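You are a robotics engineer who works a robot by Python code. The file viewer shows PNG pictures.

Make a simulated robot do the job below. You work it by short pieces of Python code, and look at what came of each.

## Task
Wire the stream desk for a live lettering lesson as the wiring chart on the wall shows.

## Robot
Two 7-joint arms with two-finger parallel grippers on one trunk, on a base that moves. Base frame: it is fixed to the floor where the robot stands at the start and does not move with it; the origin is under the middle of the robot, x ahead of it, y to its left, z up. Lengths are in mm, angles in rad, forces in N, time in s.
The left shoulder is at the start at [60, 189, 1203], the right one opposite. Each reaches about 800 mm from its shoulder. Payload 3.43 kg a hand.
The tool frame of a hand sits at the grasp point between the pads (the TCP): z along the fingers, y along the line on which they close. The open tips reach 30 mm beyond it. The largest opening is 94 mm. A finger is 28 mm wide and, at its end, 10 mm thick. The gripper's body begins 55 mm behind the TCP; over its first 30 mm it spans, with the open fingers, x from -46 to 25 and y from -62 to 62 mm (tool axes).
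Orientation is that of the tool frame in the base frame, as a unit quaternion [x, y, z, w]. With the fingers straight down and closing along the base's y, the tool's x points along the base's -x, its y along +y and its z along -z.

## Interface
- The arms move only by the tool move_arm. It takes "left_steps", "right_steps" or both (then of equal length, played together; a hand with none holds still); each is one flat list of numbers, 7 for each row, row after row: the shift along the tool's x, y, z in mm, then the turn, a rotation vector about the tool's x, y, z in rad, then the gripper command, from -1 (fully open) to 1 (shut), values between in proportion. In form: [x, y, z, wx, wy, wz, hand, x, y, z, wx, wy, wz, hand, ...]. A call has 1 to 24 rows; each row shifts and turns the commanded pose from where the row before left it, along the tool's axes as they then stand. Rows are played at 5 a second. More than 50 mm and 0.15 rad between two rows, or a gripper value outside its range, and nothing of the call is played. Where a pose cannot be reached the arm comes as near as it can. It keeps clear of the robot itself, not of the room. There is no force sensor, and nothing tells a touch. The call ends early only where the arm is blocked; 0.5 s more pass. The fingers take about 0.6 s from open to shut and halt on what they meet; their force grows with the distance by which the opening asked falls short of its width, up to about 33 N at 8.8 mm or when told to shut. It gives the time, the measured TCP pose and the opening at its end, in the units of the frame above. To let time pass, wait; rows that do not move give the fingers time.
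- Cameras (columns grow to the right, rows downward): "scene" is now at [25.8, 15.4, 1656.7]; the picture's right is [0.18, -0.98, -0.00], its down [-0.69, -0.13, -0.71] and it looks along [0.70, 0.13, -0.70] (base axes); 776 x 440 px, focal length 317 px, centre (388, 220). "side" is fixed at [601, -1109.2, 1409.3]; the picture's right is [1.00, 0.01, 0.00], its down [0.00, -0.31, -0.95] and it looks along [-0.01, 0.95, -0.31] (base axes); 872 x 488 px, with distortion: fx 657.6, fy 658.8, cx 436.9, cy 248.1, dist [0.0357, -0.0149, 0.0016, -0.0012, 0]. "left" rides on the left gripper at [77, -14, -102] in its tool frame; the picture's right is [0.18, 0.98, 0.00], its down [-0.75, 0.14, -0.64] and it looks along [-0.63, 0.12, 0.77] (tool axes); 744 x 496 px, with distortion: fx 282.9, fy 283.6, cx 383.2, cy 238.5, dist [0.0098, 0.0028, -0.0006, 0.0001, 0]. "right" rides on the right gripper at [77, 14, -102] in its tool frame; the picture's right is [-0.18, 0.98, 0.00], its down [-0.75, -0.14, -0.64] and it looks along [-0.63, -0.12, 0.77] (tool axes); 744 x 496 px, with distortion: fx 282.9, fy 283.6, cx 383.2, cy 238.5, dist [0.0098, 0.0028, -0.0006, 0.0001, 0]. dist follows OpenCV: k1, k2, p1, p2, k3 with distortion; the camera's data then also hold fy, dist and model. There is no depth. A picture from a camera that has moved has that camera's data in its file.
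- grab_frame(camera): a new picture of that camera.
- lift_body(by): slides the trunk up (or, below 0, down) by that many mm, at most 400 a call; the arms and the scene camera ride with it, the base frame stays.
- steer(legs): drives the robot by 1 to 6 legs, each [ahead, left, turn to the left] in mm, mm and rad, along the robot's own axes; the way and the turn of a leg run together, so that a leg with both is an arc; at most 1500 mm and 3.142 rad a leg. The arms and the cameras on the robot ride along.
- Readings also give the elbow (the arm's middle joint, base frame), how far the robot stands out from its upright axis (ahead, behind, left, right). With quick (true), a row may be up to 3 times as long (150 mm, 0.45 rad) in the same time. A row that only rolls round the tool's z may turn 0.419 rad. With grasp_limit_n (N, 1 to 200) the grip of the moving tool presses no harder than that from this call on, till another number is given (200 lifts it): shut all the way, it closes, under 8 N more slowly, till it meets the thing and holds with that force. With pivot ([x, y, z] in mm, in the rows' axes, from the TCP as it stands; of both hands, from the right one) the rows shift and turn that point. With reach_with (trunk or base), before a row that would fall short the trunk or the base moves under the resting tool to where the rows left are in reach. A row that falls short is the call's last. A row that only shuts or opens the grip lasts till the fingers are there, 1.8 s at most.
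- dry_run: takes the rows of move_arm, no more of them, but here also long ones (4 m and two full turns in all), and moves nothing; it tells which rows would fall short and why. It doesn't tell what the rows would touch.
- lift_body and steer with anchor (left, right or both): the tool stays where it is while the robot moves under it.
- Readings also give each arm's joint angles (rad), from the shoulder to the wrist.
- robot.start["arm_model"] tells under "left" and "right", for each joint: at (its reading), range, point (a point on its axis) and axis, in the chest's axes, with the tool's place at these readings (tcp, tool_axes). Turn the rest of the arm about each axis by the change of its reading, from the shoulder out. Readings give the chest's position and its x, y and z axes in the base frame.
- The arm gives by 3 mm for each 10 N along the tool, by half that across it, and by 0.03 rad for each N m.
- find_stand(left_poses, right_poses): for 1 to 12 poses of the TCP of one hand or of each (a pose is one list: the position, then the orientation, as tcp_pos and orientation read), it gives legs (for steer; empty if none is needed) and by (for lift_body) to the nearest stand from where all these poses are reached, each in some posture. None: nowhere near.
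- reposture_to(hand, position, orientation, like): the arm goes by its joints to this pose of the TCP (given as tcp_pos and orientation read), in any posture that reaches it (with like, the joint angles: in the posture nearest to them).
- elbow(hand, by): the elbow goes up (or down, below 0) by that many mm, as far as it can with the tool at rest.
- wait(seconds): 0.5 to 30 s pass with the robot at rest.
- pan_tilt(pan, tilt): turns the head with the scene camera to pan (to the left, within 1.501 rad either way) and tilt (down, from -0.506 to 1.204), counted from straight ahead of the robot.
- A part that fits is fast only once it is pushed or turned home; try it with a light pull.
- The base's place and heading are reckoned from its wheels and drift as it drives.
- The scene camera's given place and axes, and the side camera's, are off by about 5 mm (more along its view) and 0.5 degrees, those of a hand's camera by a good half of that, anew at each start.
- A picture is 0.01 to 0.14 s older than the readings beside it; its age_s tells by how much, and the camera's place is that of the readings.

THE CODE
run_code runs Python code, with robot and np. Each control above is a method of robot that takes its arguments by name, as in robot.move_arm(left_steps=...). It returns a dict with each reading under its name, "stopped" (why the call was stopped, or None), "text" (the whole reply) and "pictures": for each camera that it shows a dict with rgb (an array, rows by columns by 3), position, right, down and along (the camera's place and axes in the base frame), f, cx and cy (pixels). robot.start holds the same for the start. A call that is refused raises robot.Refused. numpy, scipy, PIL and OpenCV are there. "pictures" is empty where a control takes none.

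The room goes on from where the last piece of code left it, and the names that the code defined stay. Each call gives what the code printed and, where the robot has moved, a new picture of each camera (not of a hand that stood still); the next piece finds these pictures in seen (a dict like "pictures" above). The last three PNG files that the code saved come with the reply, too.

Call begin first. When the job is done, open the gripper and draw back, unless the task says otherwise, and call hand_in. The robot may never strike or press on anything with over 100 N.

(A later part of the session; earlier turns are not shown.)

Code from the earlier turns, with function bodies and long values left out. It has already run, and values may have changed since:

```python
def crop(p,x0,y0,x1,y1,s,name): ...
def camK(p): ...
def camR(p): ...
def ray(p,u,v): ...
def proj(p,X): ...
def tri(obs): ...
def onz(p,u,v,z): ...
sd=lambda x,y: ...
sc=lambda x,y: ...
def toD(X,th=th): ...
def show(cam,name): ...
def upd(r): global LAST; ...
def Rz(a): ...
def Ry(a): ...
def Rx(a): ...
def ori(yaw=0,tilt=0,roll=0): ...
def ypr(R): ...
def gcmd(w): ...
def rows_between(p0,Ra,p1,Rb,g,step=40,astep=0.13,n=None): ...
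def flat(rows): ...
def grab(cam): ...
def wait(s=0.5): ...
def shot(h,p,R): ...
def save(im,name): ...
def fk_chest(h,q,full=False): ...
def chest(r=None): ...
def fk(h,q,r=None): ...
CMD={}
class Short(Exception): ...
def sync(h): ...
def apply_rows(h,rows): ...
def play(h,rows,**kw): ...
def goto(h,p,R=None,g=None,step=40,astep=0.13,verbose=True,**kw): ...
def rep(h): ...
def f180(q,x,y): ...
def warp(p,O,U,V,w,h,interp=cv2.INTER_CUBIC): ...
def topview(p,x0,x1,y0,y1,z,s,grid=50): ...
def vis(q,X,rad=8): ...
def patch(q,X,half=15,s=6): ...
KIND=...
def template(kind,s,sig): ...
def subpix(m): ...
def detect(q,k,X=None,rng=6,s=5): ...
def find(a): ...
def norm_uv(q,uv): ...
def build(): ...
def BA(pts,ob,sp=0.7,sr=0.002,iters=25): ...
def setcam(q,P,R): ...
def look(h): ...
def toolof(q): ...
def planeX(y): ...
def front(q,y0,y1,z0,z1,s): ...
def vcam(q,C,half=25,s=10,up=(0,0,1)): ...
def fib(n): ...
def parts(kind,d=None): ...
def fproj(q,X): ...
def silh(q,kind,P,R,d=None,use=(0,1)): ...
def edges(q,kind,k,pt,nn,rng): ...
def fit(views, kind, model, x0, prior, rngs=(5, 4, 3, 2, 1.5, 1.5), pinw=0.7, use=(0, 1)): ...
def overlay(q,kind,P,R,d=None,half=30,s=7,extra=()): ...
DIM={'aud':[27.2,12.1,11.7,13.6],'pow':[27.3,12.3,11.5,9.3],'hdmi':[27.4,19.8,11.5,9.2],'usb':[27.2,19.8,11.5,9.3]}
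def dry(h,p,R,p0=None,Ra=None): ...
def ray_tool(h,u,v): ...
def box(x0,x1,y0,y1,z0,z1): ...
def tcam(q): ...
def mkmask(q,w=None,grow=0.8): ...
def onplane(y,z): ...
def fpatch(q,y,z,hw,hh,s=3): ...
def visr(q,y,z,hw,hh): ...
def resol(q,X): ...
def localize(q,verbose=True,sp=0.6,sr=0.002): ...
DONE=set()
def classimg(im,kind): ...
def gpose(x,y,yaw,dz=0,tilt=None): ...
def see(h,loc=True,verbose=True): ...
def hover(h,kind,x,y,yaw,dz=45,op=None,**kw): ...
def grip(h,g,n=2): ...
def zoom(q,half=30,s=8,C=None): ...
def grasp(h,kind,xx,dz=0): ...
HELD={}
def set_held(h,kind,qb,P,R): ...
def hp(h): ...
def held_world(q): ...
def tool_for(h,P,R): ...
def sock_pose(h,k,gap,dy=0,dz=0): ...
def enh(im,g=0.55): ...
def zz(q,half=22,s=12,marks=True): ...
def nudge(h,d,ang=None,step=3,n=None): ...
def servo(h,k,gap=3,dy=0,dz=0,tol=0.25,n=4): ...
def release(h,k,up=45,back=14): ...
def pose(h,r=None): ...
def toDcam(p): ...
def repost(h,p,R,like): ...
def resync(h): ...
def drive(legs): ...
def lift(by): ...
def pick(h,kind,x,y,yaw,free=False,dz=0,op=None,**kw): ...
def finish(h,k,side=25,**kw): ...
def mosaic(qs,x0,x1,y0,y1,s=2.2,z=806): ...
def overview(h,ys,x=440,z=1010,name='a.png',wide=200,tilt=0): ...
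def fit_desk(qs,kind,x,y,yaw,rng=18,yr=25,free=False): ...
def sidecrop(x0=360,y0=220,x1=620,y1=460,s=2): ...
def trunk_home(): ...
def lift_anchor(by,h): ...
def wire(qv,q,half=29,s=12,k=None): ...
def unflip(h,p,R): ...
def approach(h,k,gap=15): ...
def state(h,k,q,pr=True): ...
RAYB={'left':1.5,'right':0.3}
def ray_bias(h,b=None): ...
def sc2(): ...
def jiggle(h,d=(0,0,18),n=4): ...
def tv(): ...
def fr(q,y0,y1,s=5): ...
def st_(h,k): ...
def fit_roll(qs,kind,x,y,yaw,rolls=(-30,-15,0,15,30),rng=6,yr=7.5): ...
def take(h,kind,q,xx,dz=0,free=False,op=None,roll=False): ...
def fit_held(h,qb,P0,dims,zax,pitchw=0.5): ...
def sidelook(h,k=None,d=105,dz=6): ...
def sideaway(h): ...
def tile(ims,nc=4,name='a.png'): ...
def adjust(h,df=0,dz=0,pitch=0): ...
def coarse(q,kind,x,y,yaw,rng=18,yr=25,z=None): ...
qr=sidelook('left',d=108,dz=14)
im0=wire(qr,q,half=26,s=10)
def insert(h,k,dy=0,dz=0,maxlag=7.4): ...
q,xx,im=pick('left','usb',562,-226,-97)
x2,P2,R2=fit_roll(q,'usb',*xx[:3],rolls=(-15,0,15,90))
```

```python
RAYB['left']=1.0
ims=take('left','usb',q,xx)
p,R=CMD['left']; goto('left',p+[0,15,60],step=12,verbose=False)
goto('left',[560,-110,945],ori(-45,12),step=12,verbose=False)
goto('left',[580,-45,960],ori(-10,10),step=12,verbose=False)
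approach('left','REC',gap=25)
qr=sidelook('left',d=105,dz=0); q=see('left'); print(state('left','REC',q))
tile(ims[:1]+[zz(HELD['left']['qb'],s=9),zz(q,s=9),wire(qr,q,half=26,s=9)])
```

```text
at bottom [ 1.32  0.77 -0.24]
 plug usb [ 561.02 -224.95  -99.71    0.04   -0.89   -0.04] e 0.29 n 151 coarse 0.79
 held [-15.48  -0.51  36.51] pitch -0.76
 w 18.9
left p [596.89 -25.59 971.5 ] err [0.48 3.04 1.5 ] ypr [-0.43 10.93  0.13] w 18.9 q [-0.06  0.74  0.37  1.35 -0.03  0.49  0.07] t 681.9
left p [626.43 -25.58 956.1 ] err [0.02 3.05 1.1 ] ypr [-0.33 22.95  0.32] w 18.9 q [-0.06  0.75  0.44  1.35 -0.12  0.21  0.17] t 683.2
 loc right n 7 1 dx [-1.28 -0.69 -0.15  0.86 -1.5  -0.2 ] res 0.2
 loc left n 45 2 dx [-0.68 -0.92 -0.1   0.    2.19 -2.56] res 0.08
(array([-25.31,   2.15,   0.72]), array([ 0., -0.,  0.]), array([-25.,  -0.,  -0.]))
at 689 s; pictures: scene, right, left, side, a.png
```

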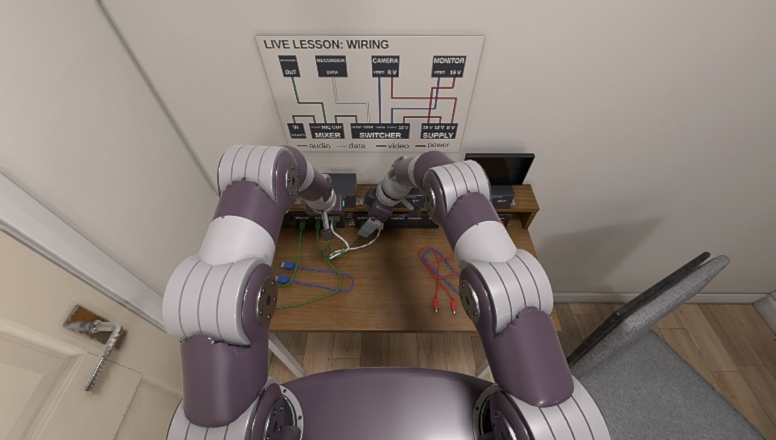

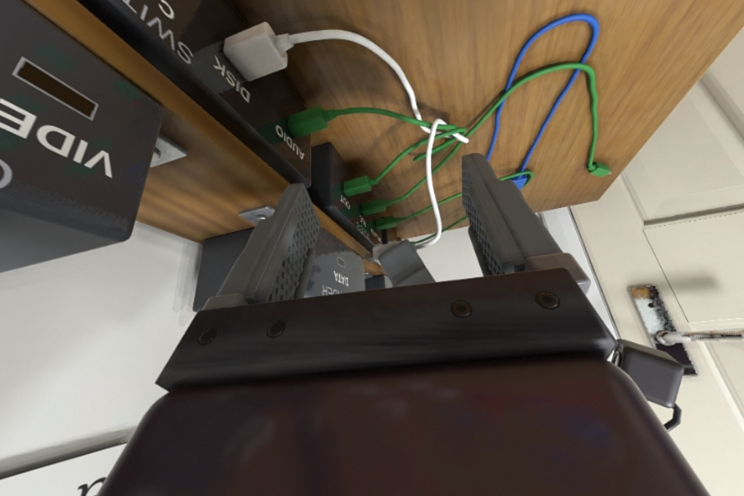

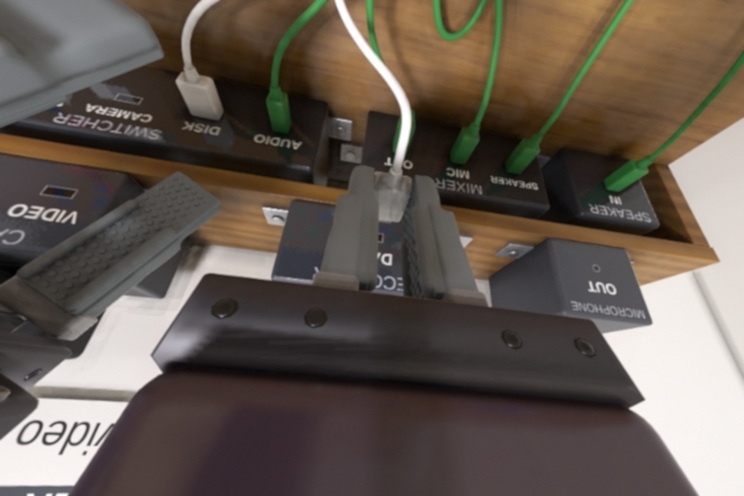

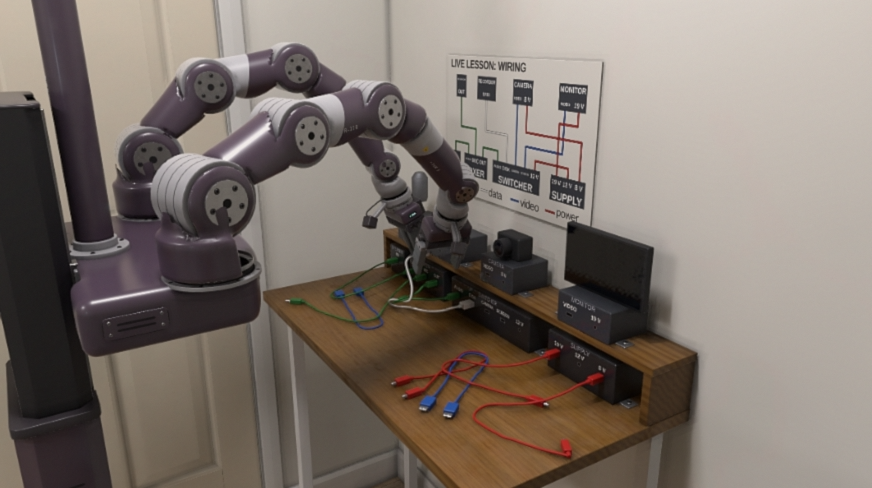

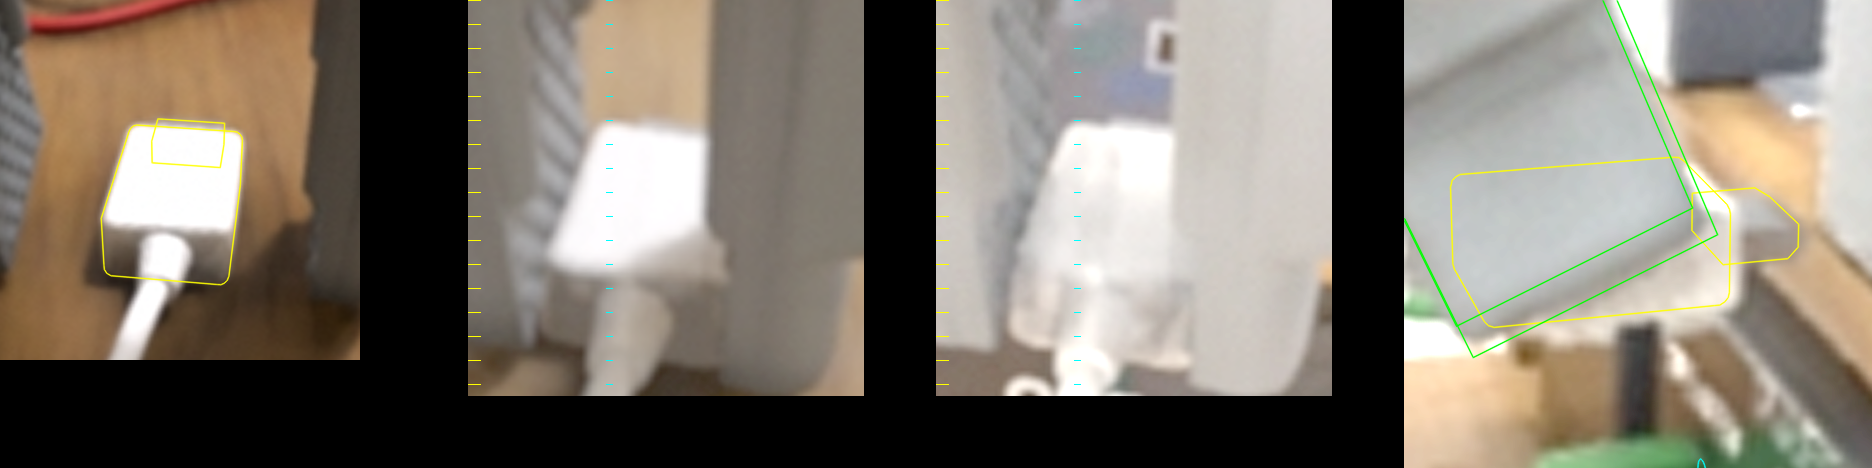

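```python
adjust('left',0.8,-0.3,1.0)
sideaway('left'); goto('right',[430,-480,1010],ori(0,0),verbose=False)
tile(finish('left','REC'),name='b.png')
```

```text
loc left n 47 4 dx [-0.44 -0.82  0.05 -1.65  0.51 -2.12] res 0.09
 start [-3.08  0.13 -0.24] [-0.28 -0.04 -0.18] base [ 0.61 -0.81 -0.41]
 depth/lag/z 0.9/2.1/0.0 2.2/2.8/0.0 3.0/4.0/0.0 3.7/5.3/0.0 7.6/3.4/0.1 8.1/4.4/0.0 8.1/5.9/0.0 end [ 8.1  -0.04  0.04] click True
 pull test: moved 0.06
 loc left n 55 6 dx [-0.49 -1.54 -0.66  0.62  0.11 -2.96] res 0.1
OK True
at 714 s; pictures: scene, right, left, side, b.png
```

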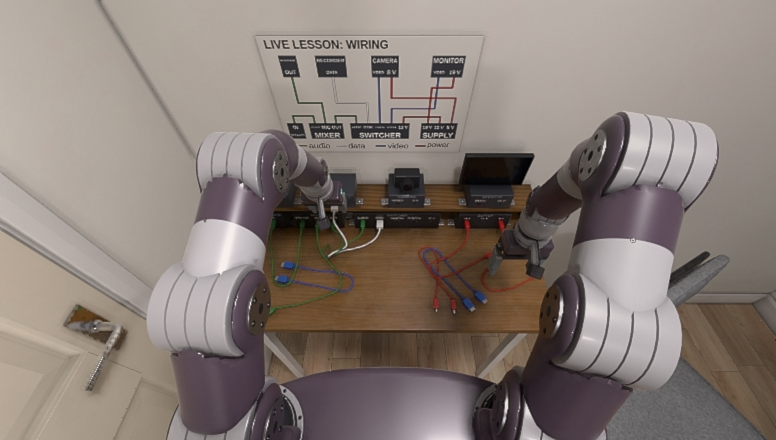

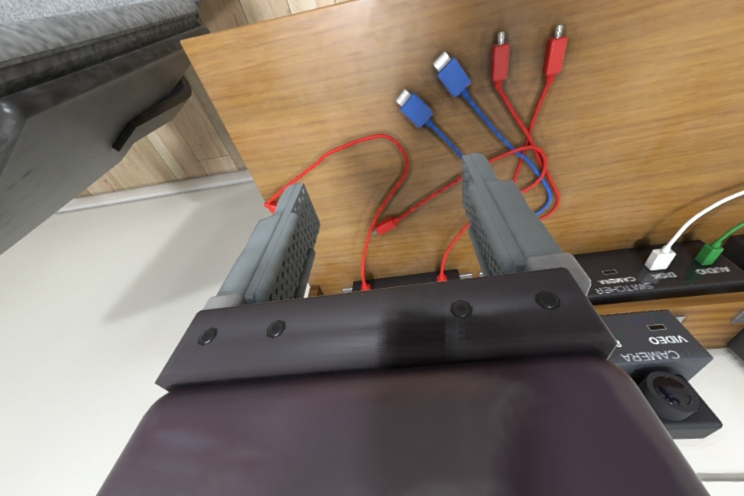

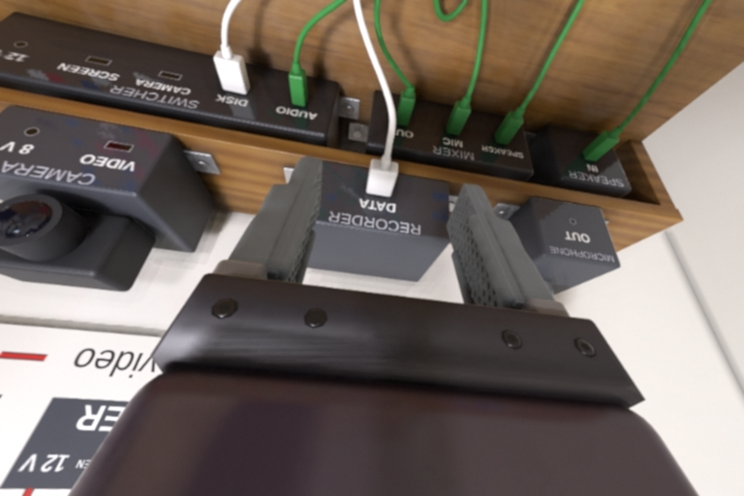

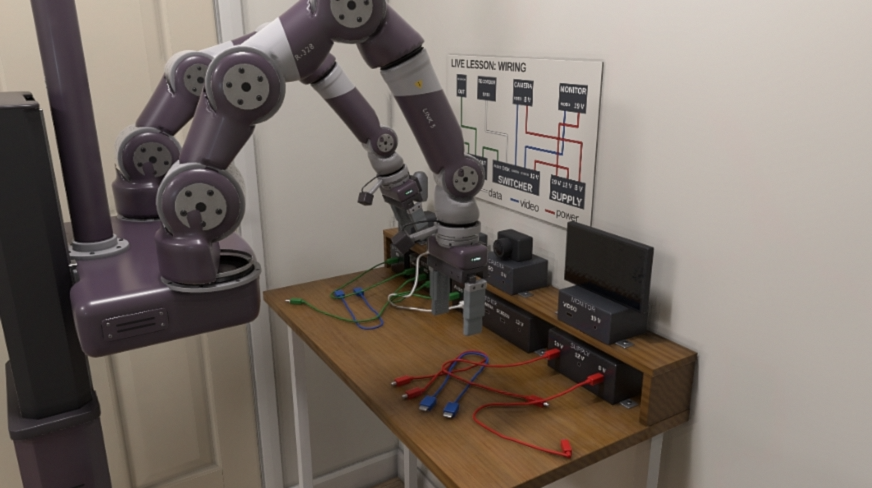

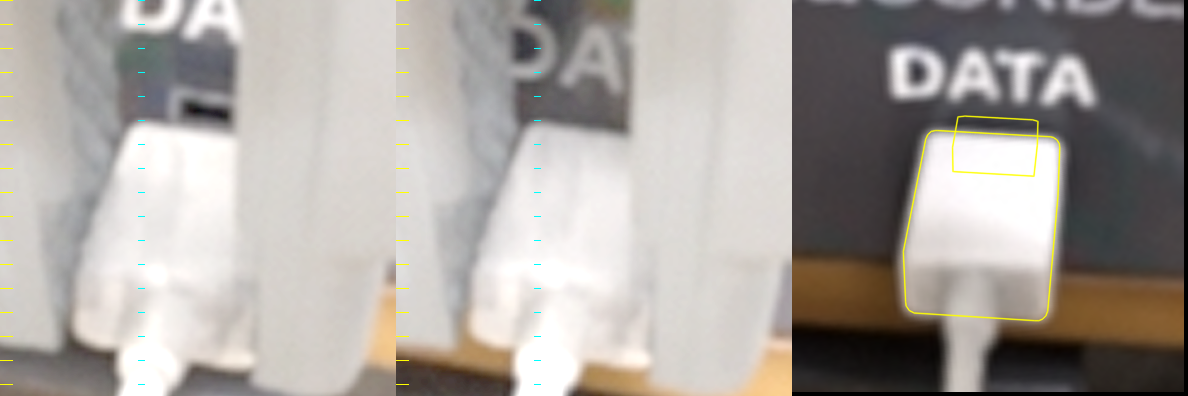

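```python
p,R=CMD['left']; goto('left',p+[-70,20,10],ori(10,8),verbose=False); resync('left')
goto('left',[440,110,930],ori(70,10),g=gcmd(36),verbose=False)
q,xx,im=pick('left','aud',385,152,131)
x2,P2,R2=fit_roll(q,'aud',*xx[:3])
tile([im,overlay(q,'aud',P2,R2,half=40,s=6)])
```

```text
left p [401.33 133.02 880.5 ] err [-1.71  1.77 -0.1 ] ypr [131.19  21.88  -0.03] w 35.7 q [ 0.2   0.51  1.05  1.22 -0.58  0.63  2.6 ] t 719.2
 plug aud [384.21 150.68 136.89   0.04  -0.43   0.  ] e 0.37 n 136 coarse 0.92
 plug aud [384.58 150.65 136.46   0.    -0.16  -5.1 ] e 0.24 n 136 [(-5, np.float64(0.24)), (-5, np.float64(0.24)), (1, np.float64(0.37)), (8, np.float64(0.3)), (8, np.float64(0.3))]
at 720 s; pictures: scene, left, side, a.png
```

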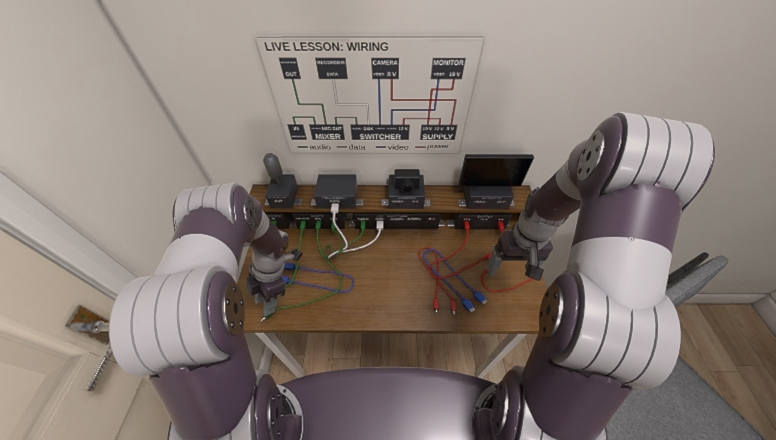

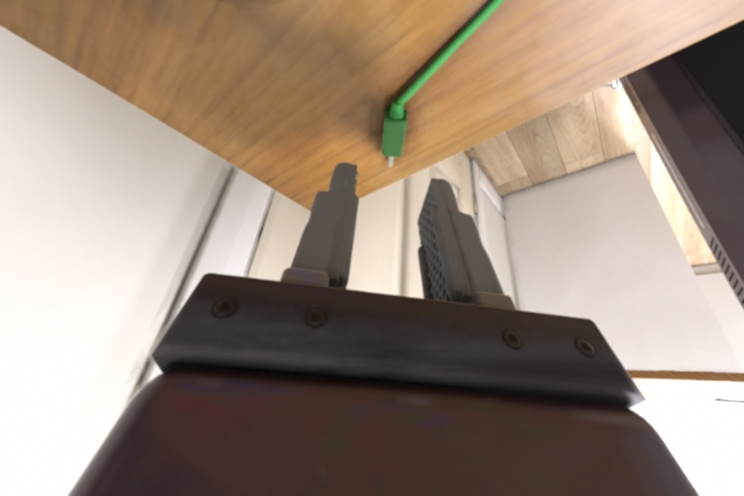

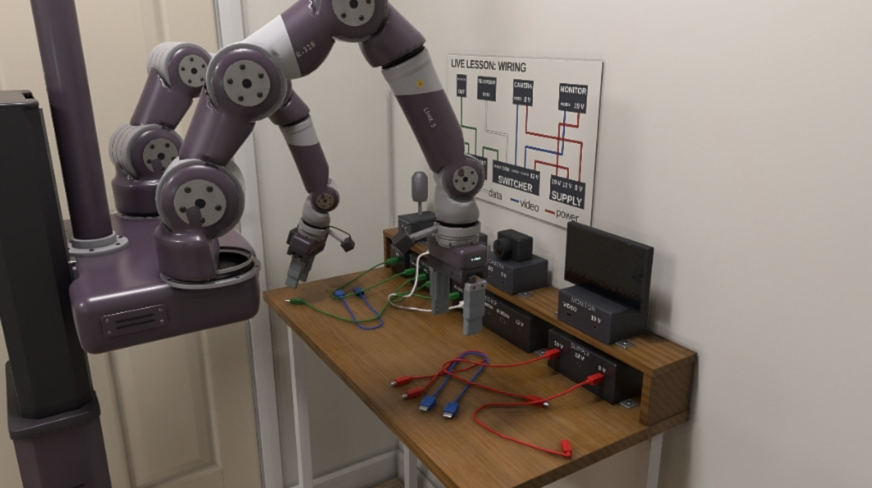

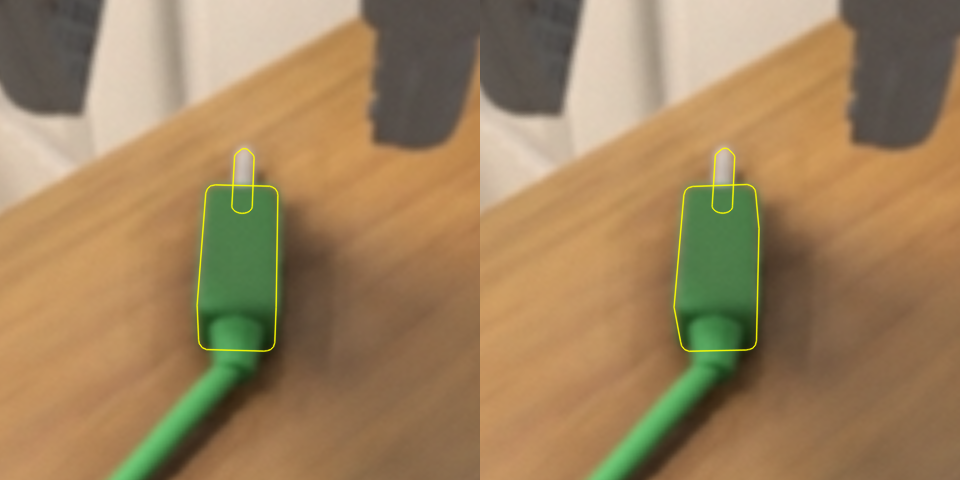

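```python
RAYB['left']=2.0
ims=take('left','aud',q,xx)
p,R=CMD['left']; goto('left',p+[10,0,70],step=12,verbose=False)
goto('left',[490,110,950],ori(70,12),step=15,verbose=False)
goto('left',[570,70,975],ori(10,8),step=15,verbose=False)
goto('left',[600,65,975],ori(0,20),step=15)
qr=sidelook('left',d=105,dz=0); q=see('left')
tile(ims[:1]+[zz(HELD['left']['qb'],s=9),zz(q,s=9),wire(qr,q,half=26,s=9)])
```

```text
at bottom [1.53 0.18 0.5 ]
 plug aud [385.55 150.38 137.19  -0.04   0.01   0.28] e 0.32 n 129 coarse 0.90
 held [-14.46   0.32  37.07] pitch -0.02
 w 11.7
left p [598.    67.16 974.9 ] err [-2.    2.16 -0.1 ] ypr [ 0.08 20.23  0.08] w 11.7 q [ 0.14  0.58  0.62  1.29  0.17  0.29 -0.3 ] t 731.9
 loc right n 4 0 dx [-0.62 -0.46 -0.38 -1.03  1.81 -0.33] res 0.12
 loc left n 35 0 dx [-0.68 -0.27  0.09 -0.92  0.22 -2.65] res 0.06
at 739 s; pictures: scene, right, left, side, a.png
```

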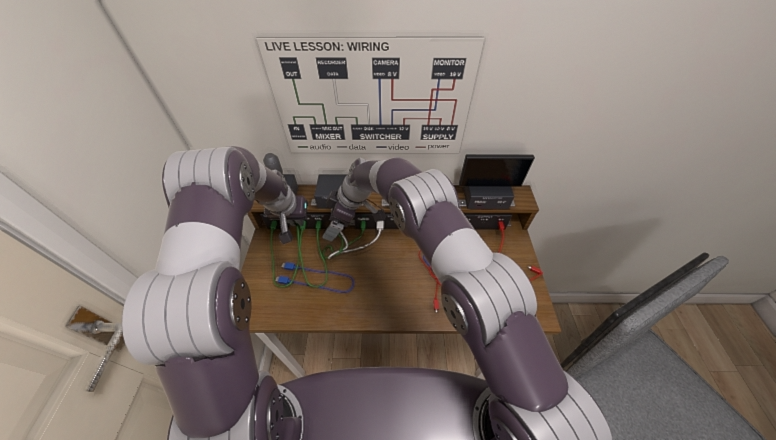

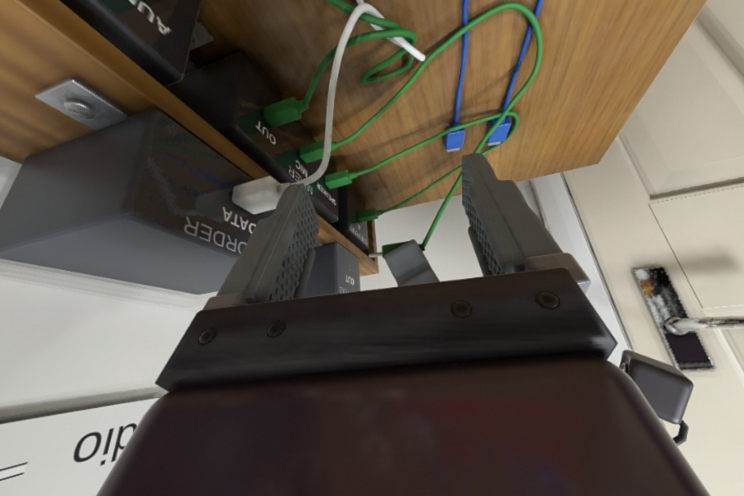

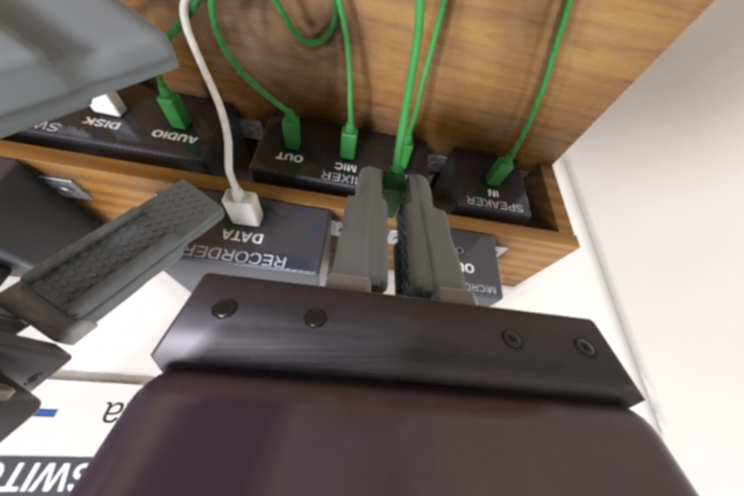

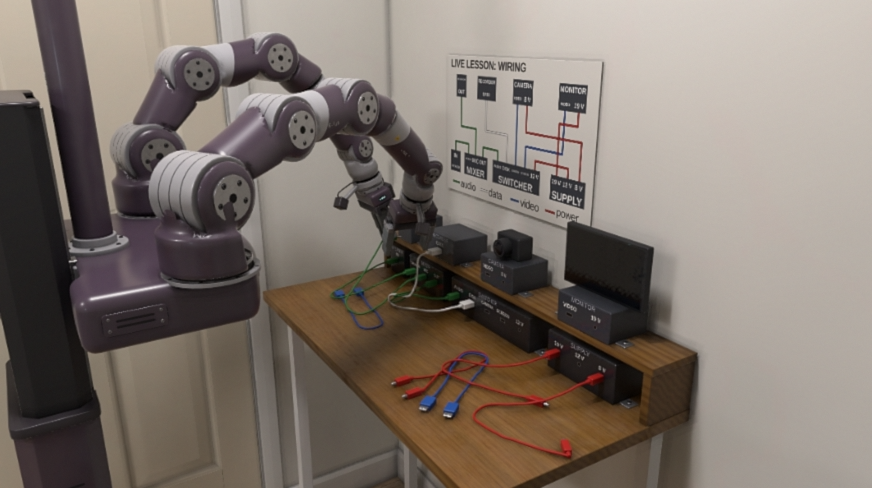

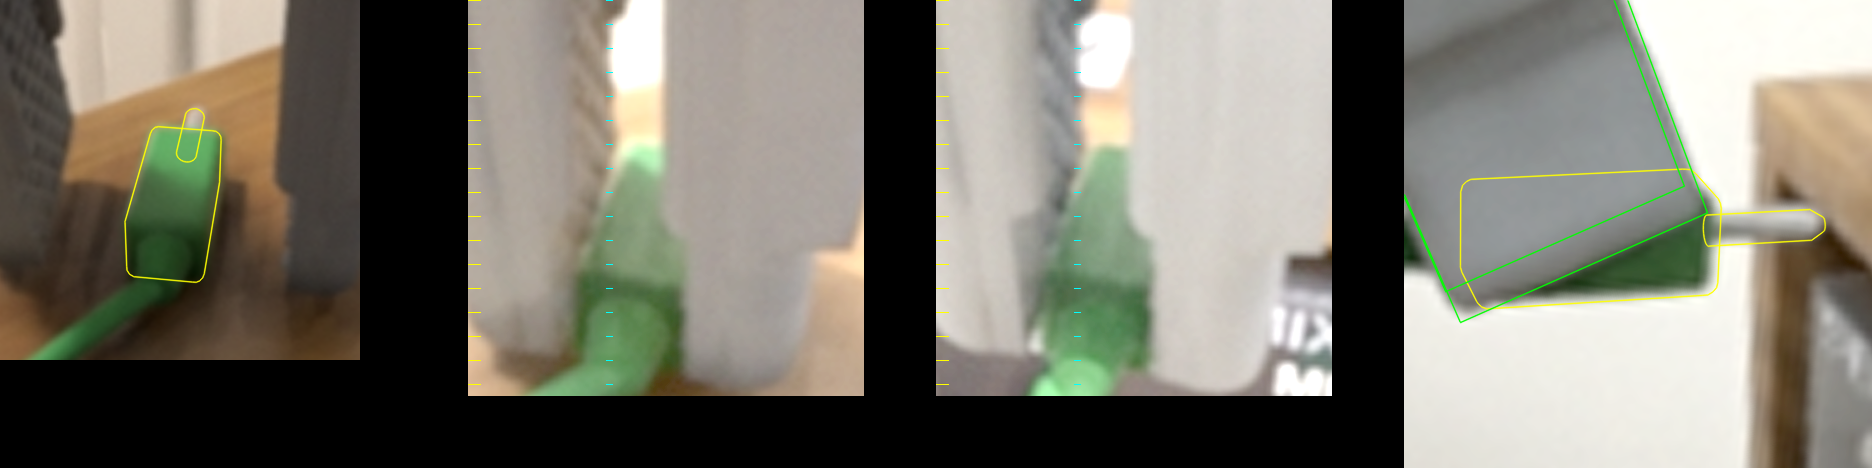

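```python
adjust('left',-0.8,0.2,0)
sideaway('left'); goto('right',[430,-480,1010],ori(0,0),verbose=False)
approach('left','MIC')
tile(finish('left','MIC'),name='b.png')
if 'MIC' in DONE:
    p,R=CMD['left']; goto('left',p+[-70,-10,20],ori(0,8),verbose=False); resync('left')
    OV=overview('left',[70,-80],wide=190)
```

```text
left p [603.11 143.56 972.7 ] err [-1.35  2.38  0.82] ypr [-0.57 10.2   0.12] w 11.7 q [ 0.29  0.78  0.46  1.09  0.08  0.63 -0.36] t 746.0
left p [634.07 142.28 958.3 ] err [-0.39  1.1   1.42] ypr [-0.6  22.18 -0.13] w 11.7 q [ 0.29  0.78  0.55  1.07  0.32  0.39 -0.58] t 747.2
 loc left n 31 0 dx [-0.01 -0.8  -0.19 -2.58  1.11 -2.56] res 0.06
 start [-3.3   0.14  0.09] [-0.25 -0.06 -0.13] base [ 0.57  0.41 -1.01]
 depth/lag/z 2.6/0.4/-0.5 4.0/1.5/-0.6 6.7/1.3/-0.5 7.8/2.7/-0.6 8.6/3.9/-0.6 9.3/5.2/-0.7 12.8/3.7/-0.7 13.4/4.6/-0.6 13.5/6.0/-0.7 end [13.47 -0.23 -0.75] click True
 pull test: moved -0.04
 loc left n 38 0 dx [ 0.22 -1.29 -0.38 -0.22 -0.11 -3.22] res 0.06
OK True
at 772 s; pictures: scene, right, left, side, b.png, a.png
```

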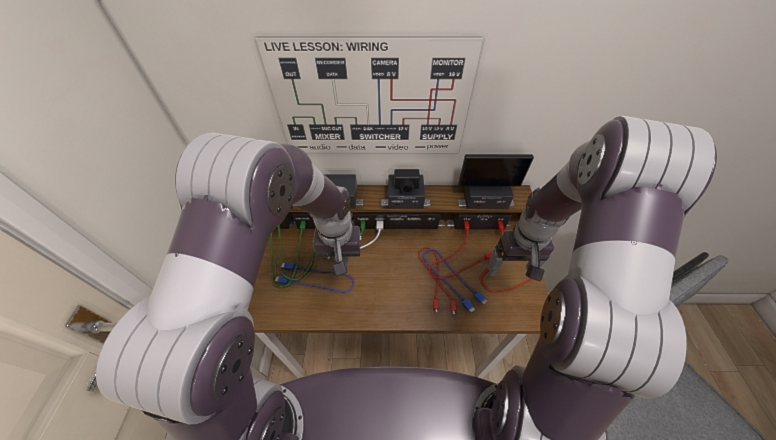

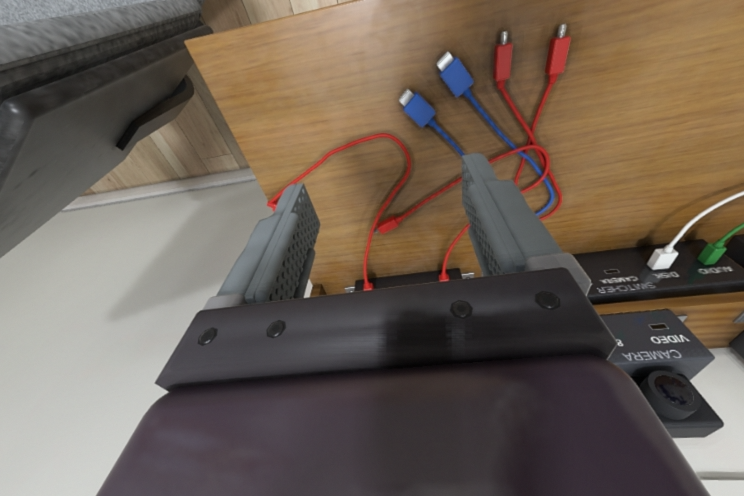

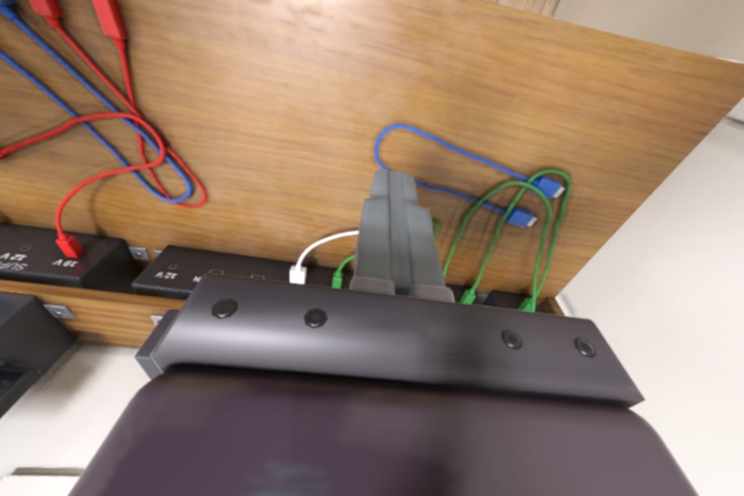

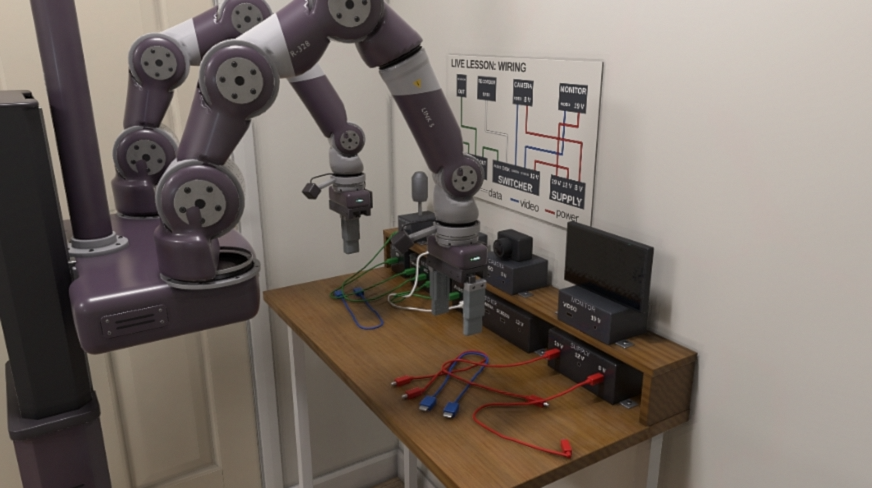

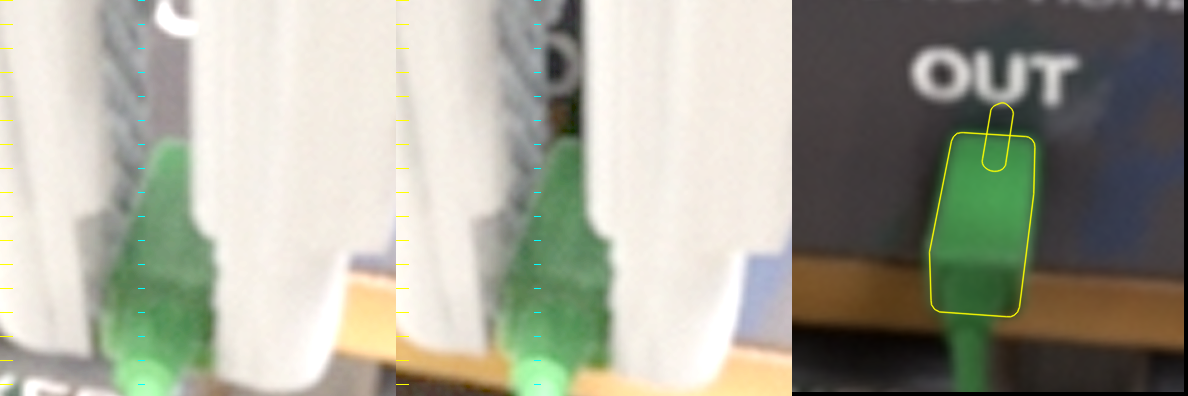

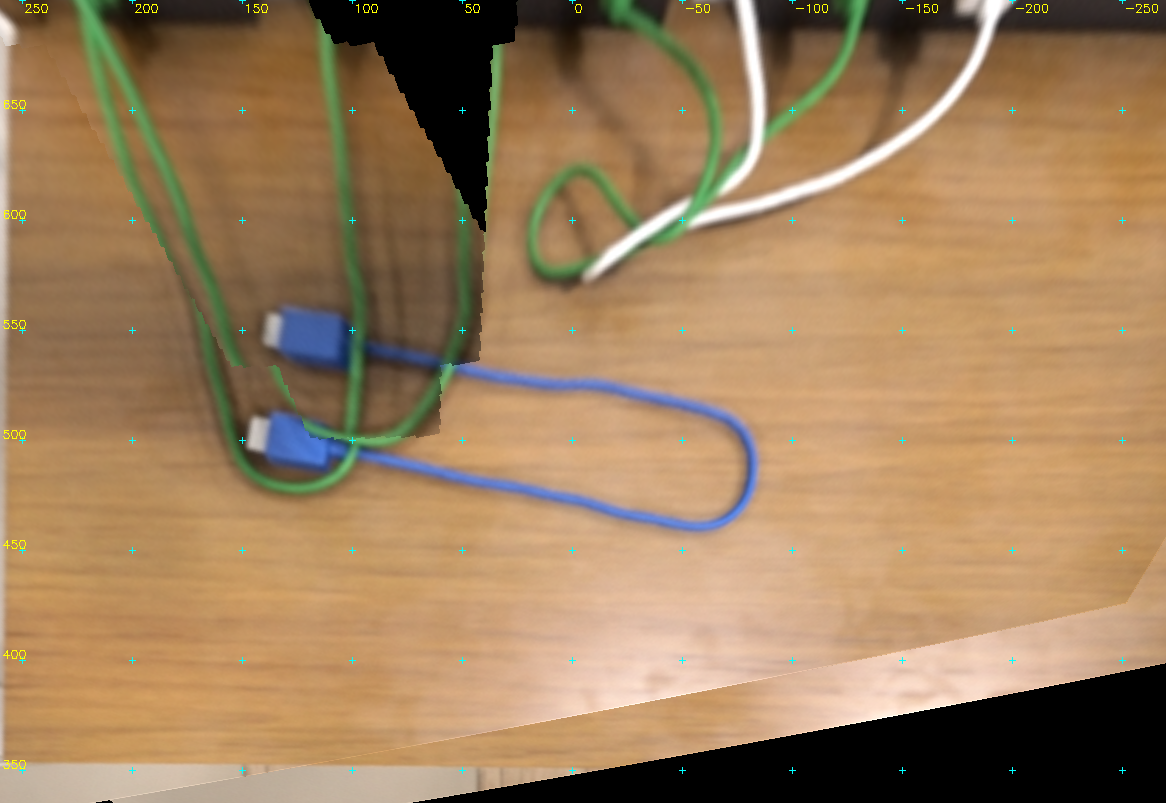

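```python
goto('left',[490,-82,870],ori(0,0),g=gcmd(26)); q=see('left',False); off=toolof(q)[0]-CMD['left'][0]; print(off)
ims=[topview(q,440,560,-140,-20,803.5,4,grid=20)]
goto('left',np.array([490,-81,831.8])-off*0.7,step=8)
grip('left',1,4); rep('left'); q=see('left',False); ims.append(zoom(q,30,8))
p,R=CMD['left']; goto('left',p+[0,0,8],step=4,verbose=False)
goto('left',p+[-25,-40,8],step=6,verbose=False); ims.append(sidecrop(290,240,450,360,3))
tile(ims)
```

```text
left p [490.7  -83.11 868.7 ] err [ 0.7  -1.11 -1.3 ] ypr [ 0.12 -0.29 -0.15] w 26.0 q [-0.21  0.74  0.69  1.32  0.01  0.39  0.2 ] t 773.7
[ 0.02 -2.04 -1.  ]
left p [490.11 -82.   835.  ] err [ 0.12 -2.43  2.5 ] ypr [ 0.23  0.04 -0.25] w 26.0 q [-0.21  0.85  0.69  1.25  0.01  0.34  0.2 ] t 775.7
left p [490.69 -81.31 832.7 ] err [ 0.7  -1.73  0.2 ] ypr [ 0.23 -0.03 -0.11] w 3.4 q [-0.21  0.85  0.69  1.25  0.01  0.35  0.2 ] t 777.6
at 781 s; pictures: scene, left, side, a.png
```

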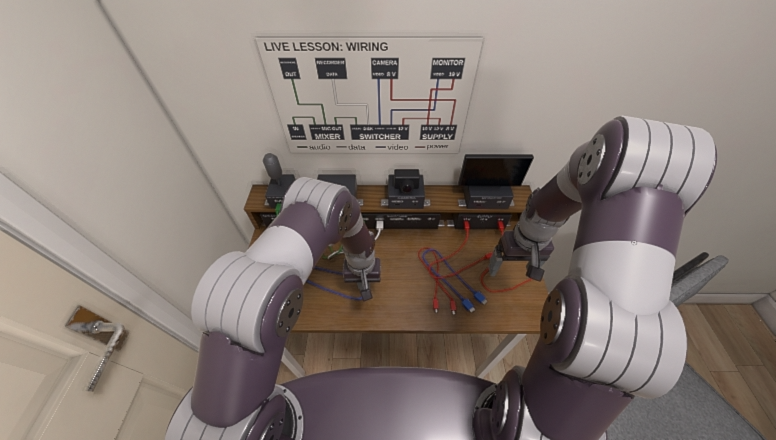

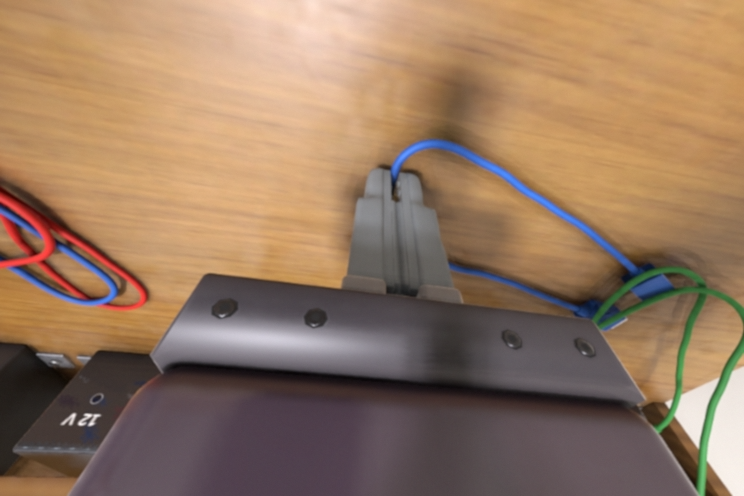

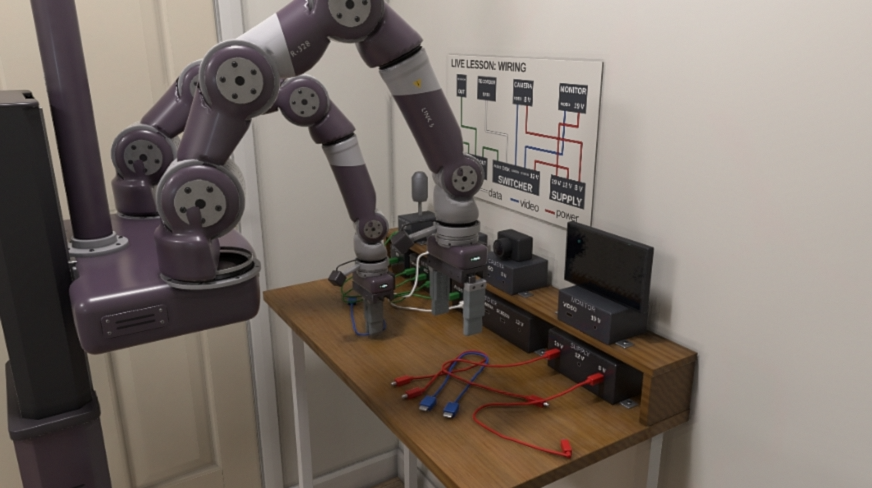

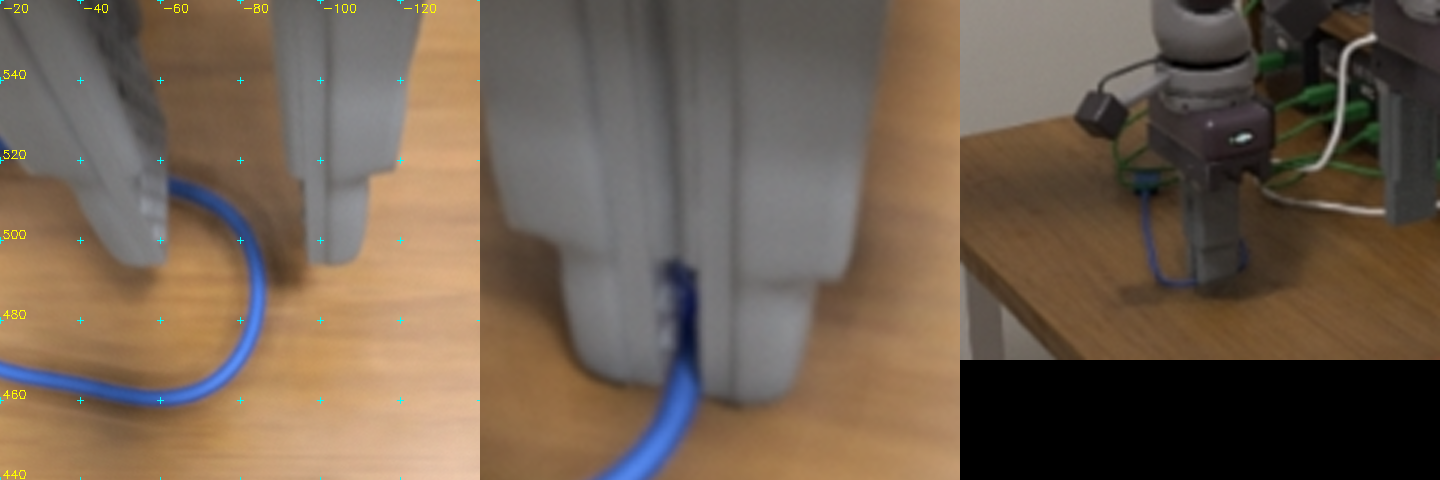

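```python
p,R=CMD['left']; ims=[]
goto('left',p+[-25,-45,0],step=6,verbose=False); q=see('left',False); ims.append(q['rgb'][100:450,400:][::-1,::-1])
goto('left',p+[-35,-100,0],step=8,verbose=False); q=see('left',False); ims.append(q['rgb'][100:450,400:][::-1,::-1])
tile(ims)
```

```text
at 786 s; pictures: scene, left, side, a.png
```

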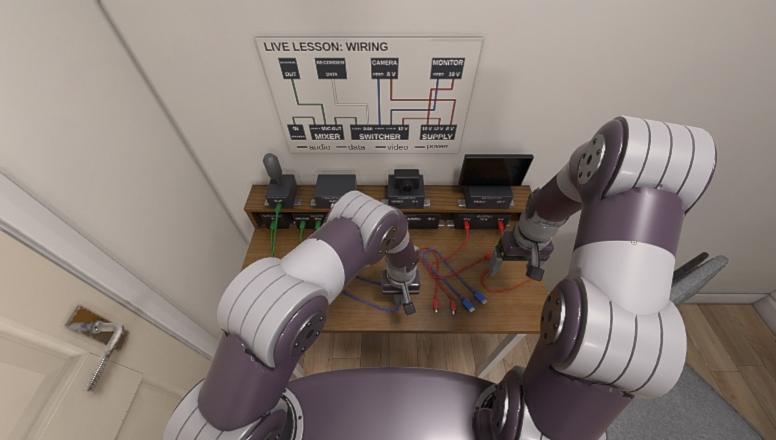

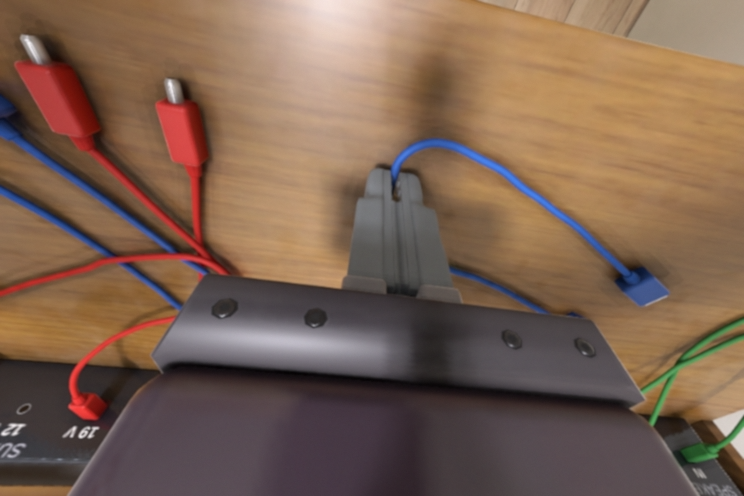

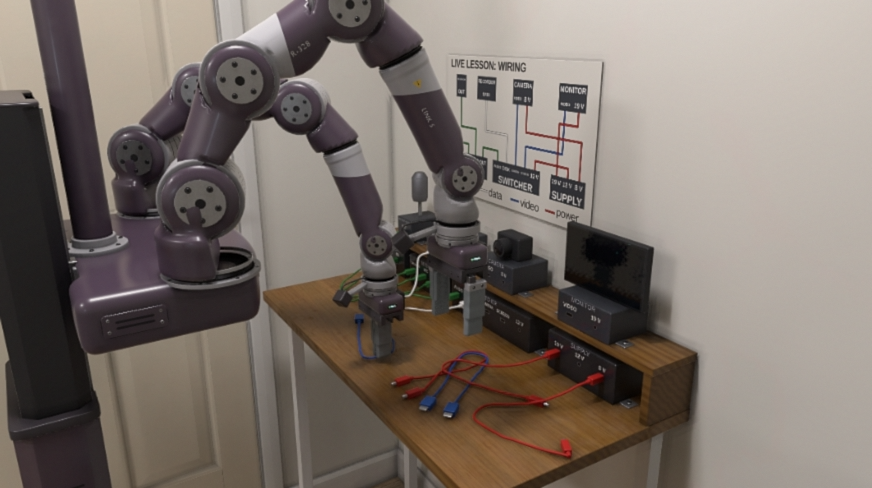

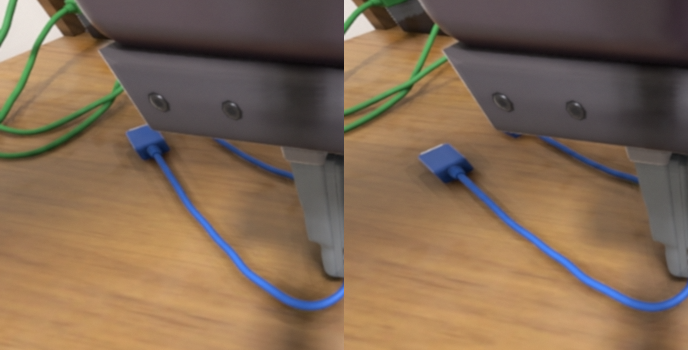

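```python
p,R=CMD['left']; goto('left',p+[0,0,-6],step=4,verbose=False); grip('left',gcmd(22),4)
goto('left',p+[0,0,70],step=20,verbose=False)
goto('left',[440,-100,1010],ori(0,0),g=1,verbose=False); qL=see('left',False)
goto('left',[440,40,1010],ori(0,0),verbose=False)
resync('right'); qs=[]
for y in(-500,-330):
    goto('right',[440,y,1010],ori(0,0),g=1,verbose=False); qs.append(see('right',False))
save(mosaic([qs[1],qs[0],qL],335,700,-670,50),'a.png')
goto('right',[560,-340,900],ori(0,0),g=-1,verbose=False); X3=see('right',False)
save(topview(X3,470,640,-430,-260,808,5,grid=0),'b.png')
```

```text
at 798 s; pictures: scene, right, left, side, a.png, b.png
```

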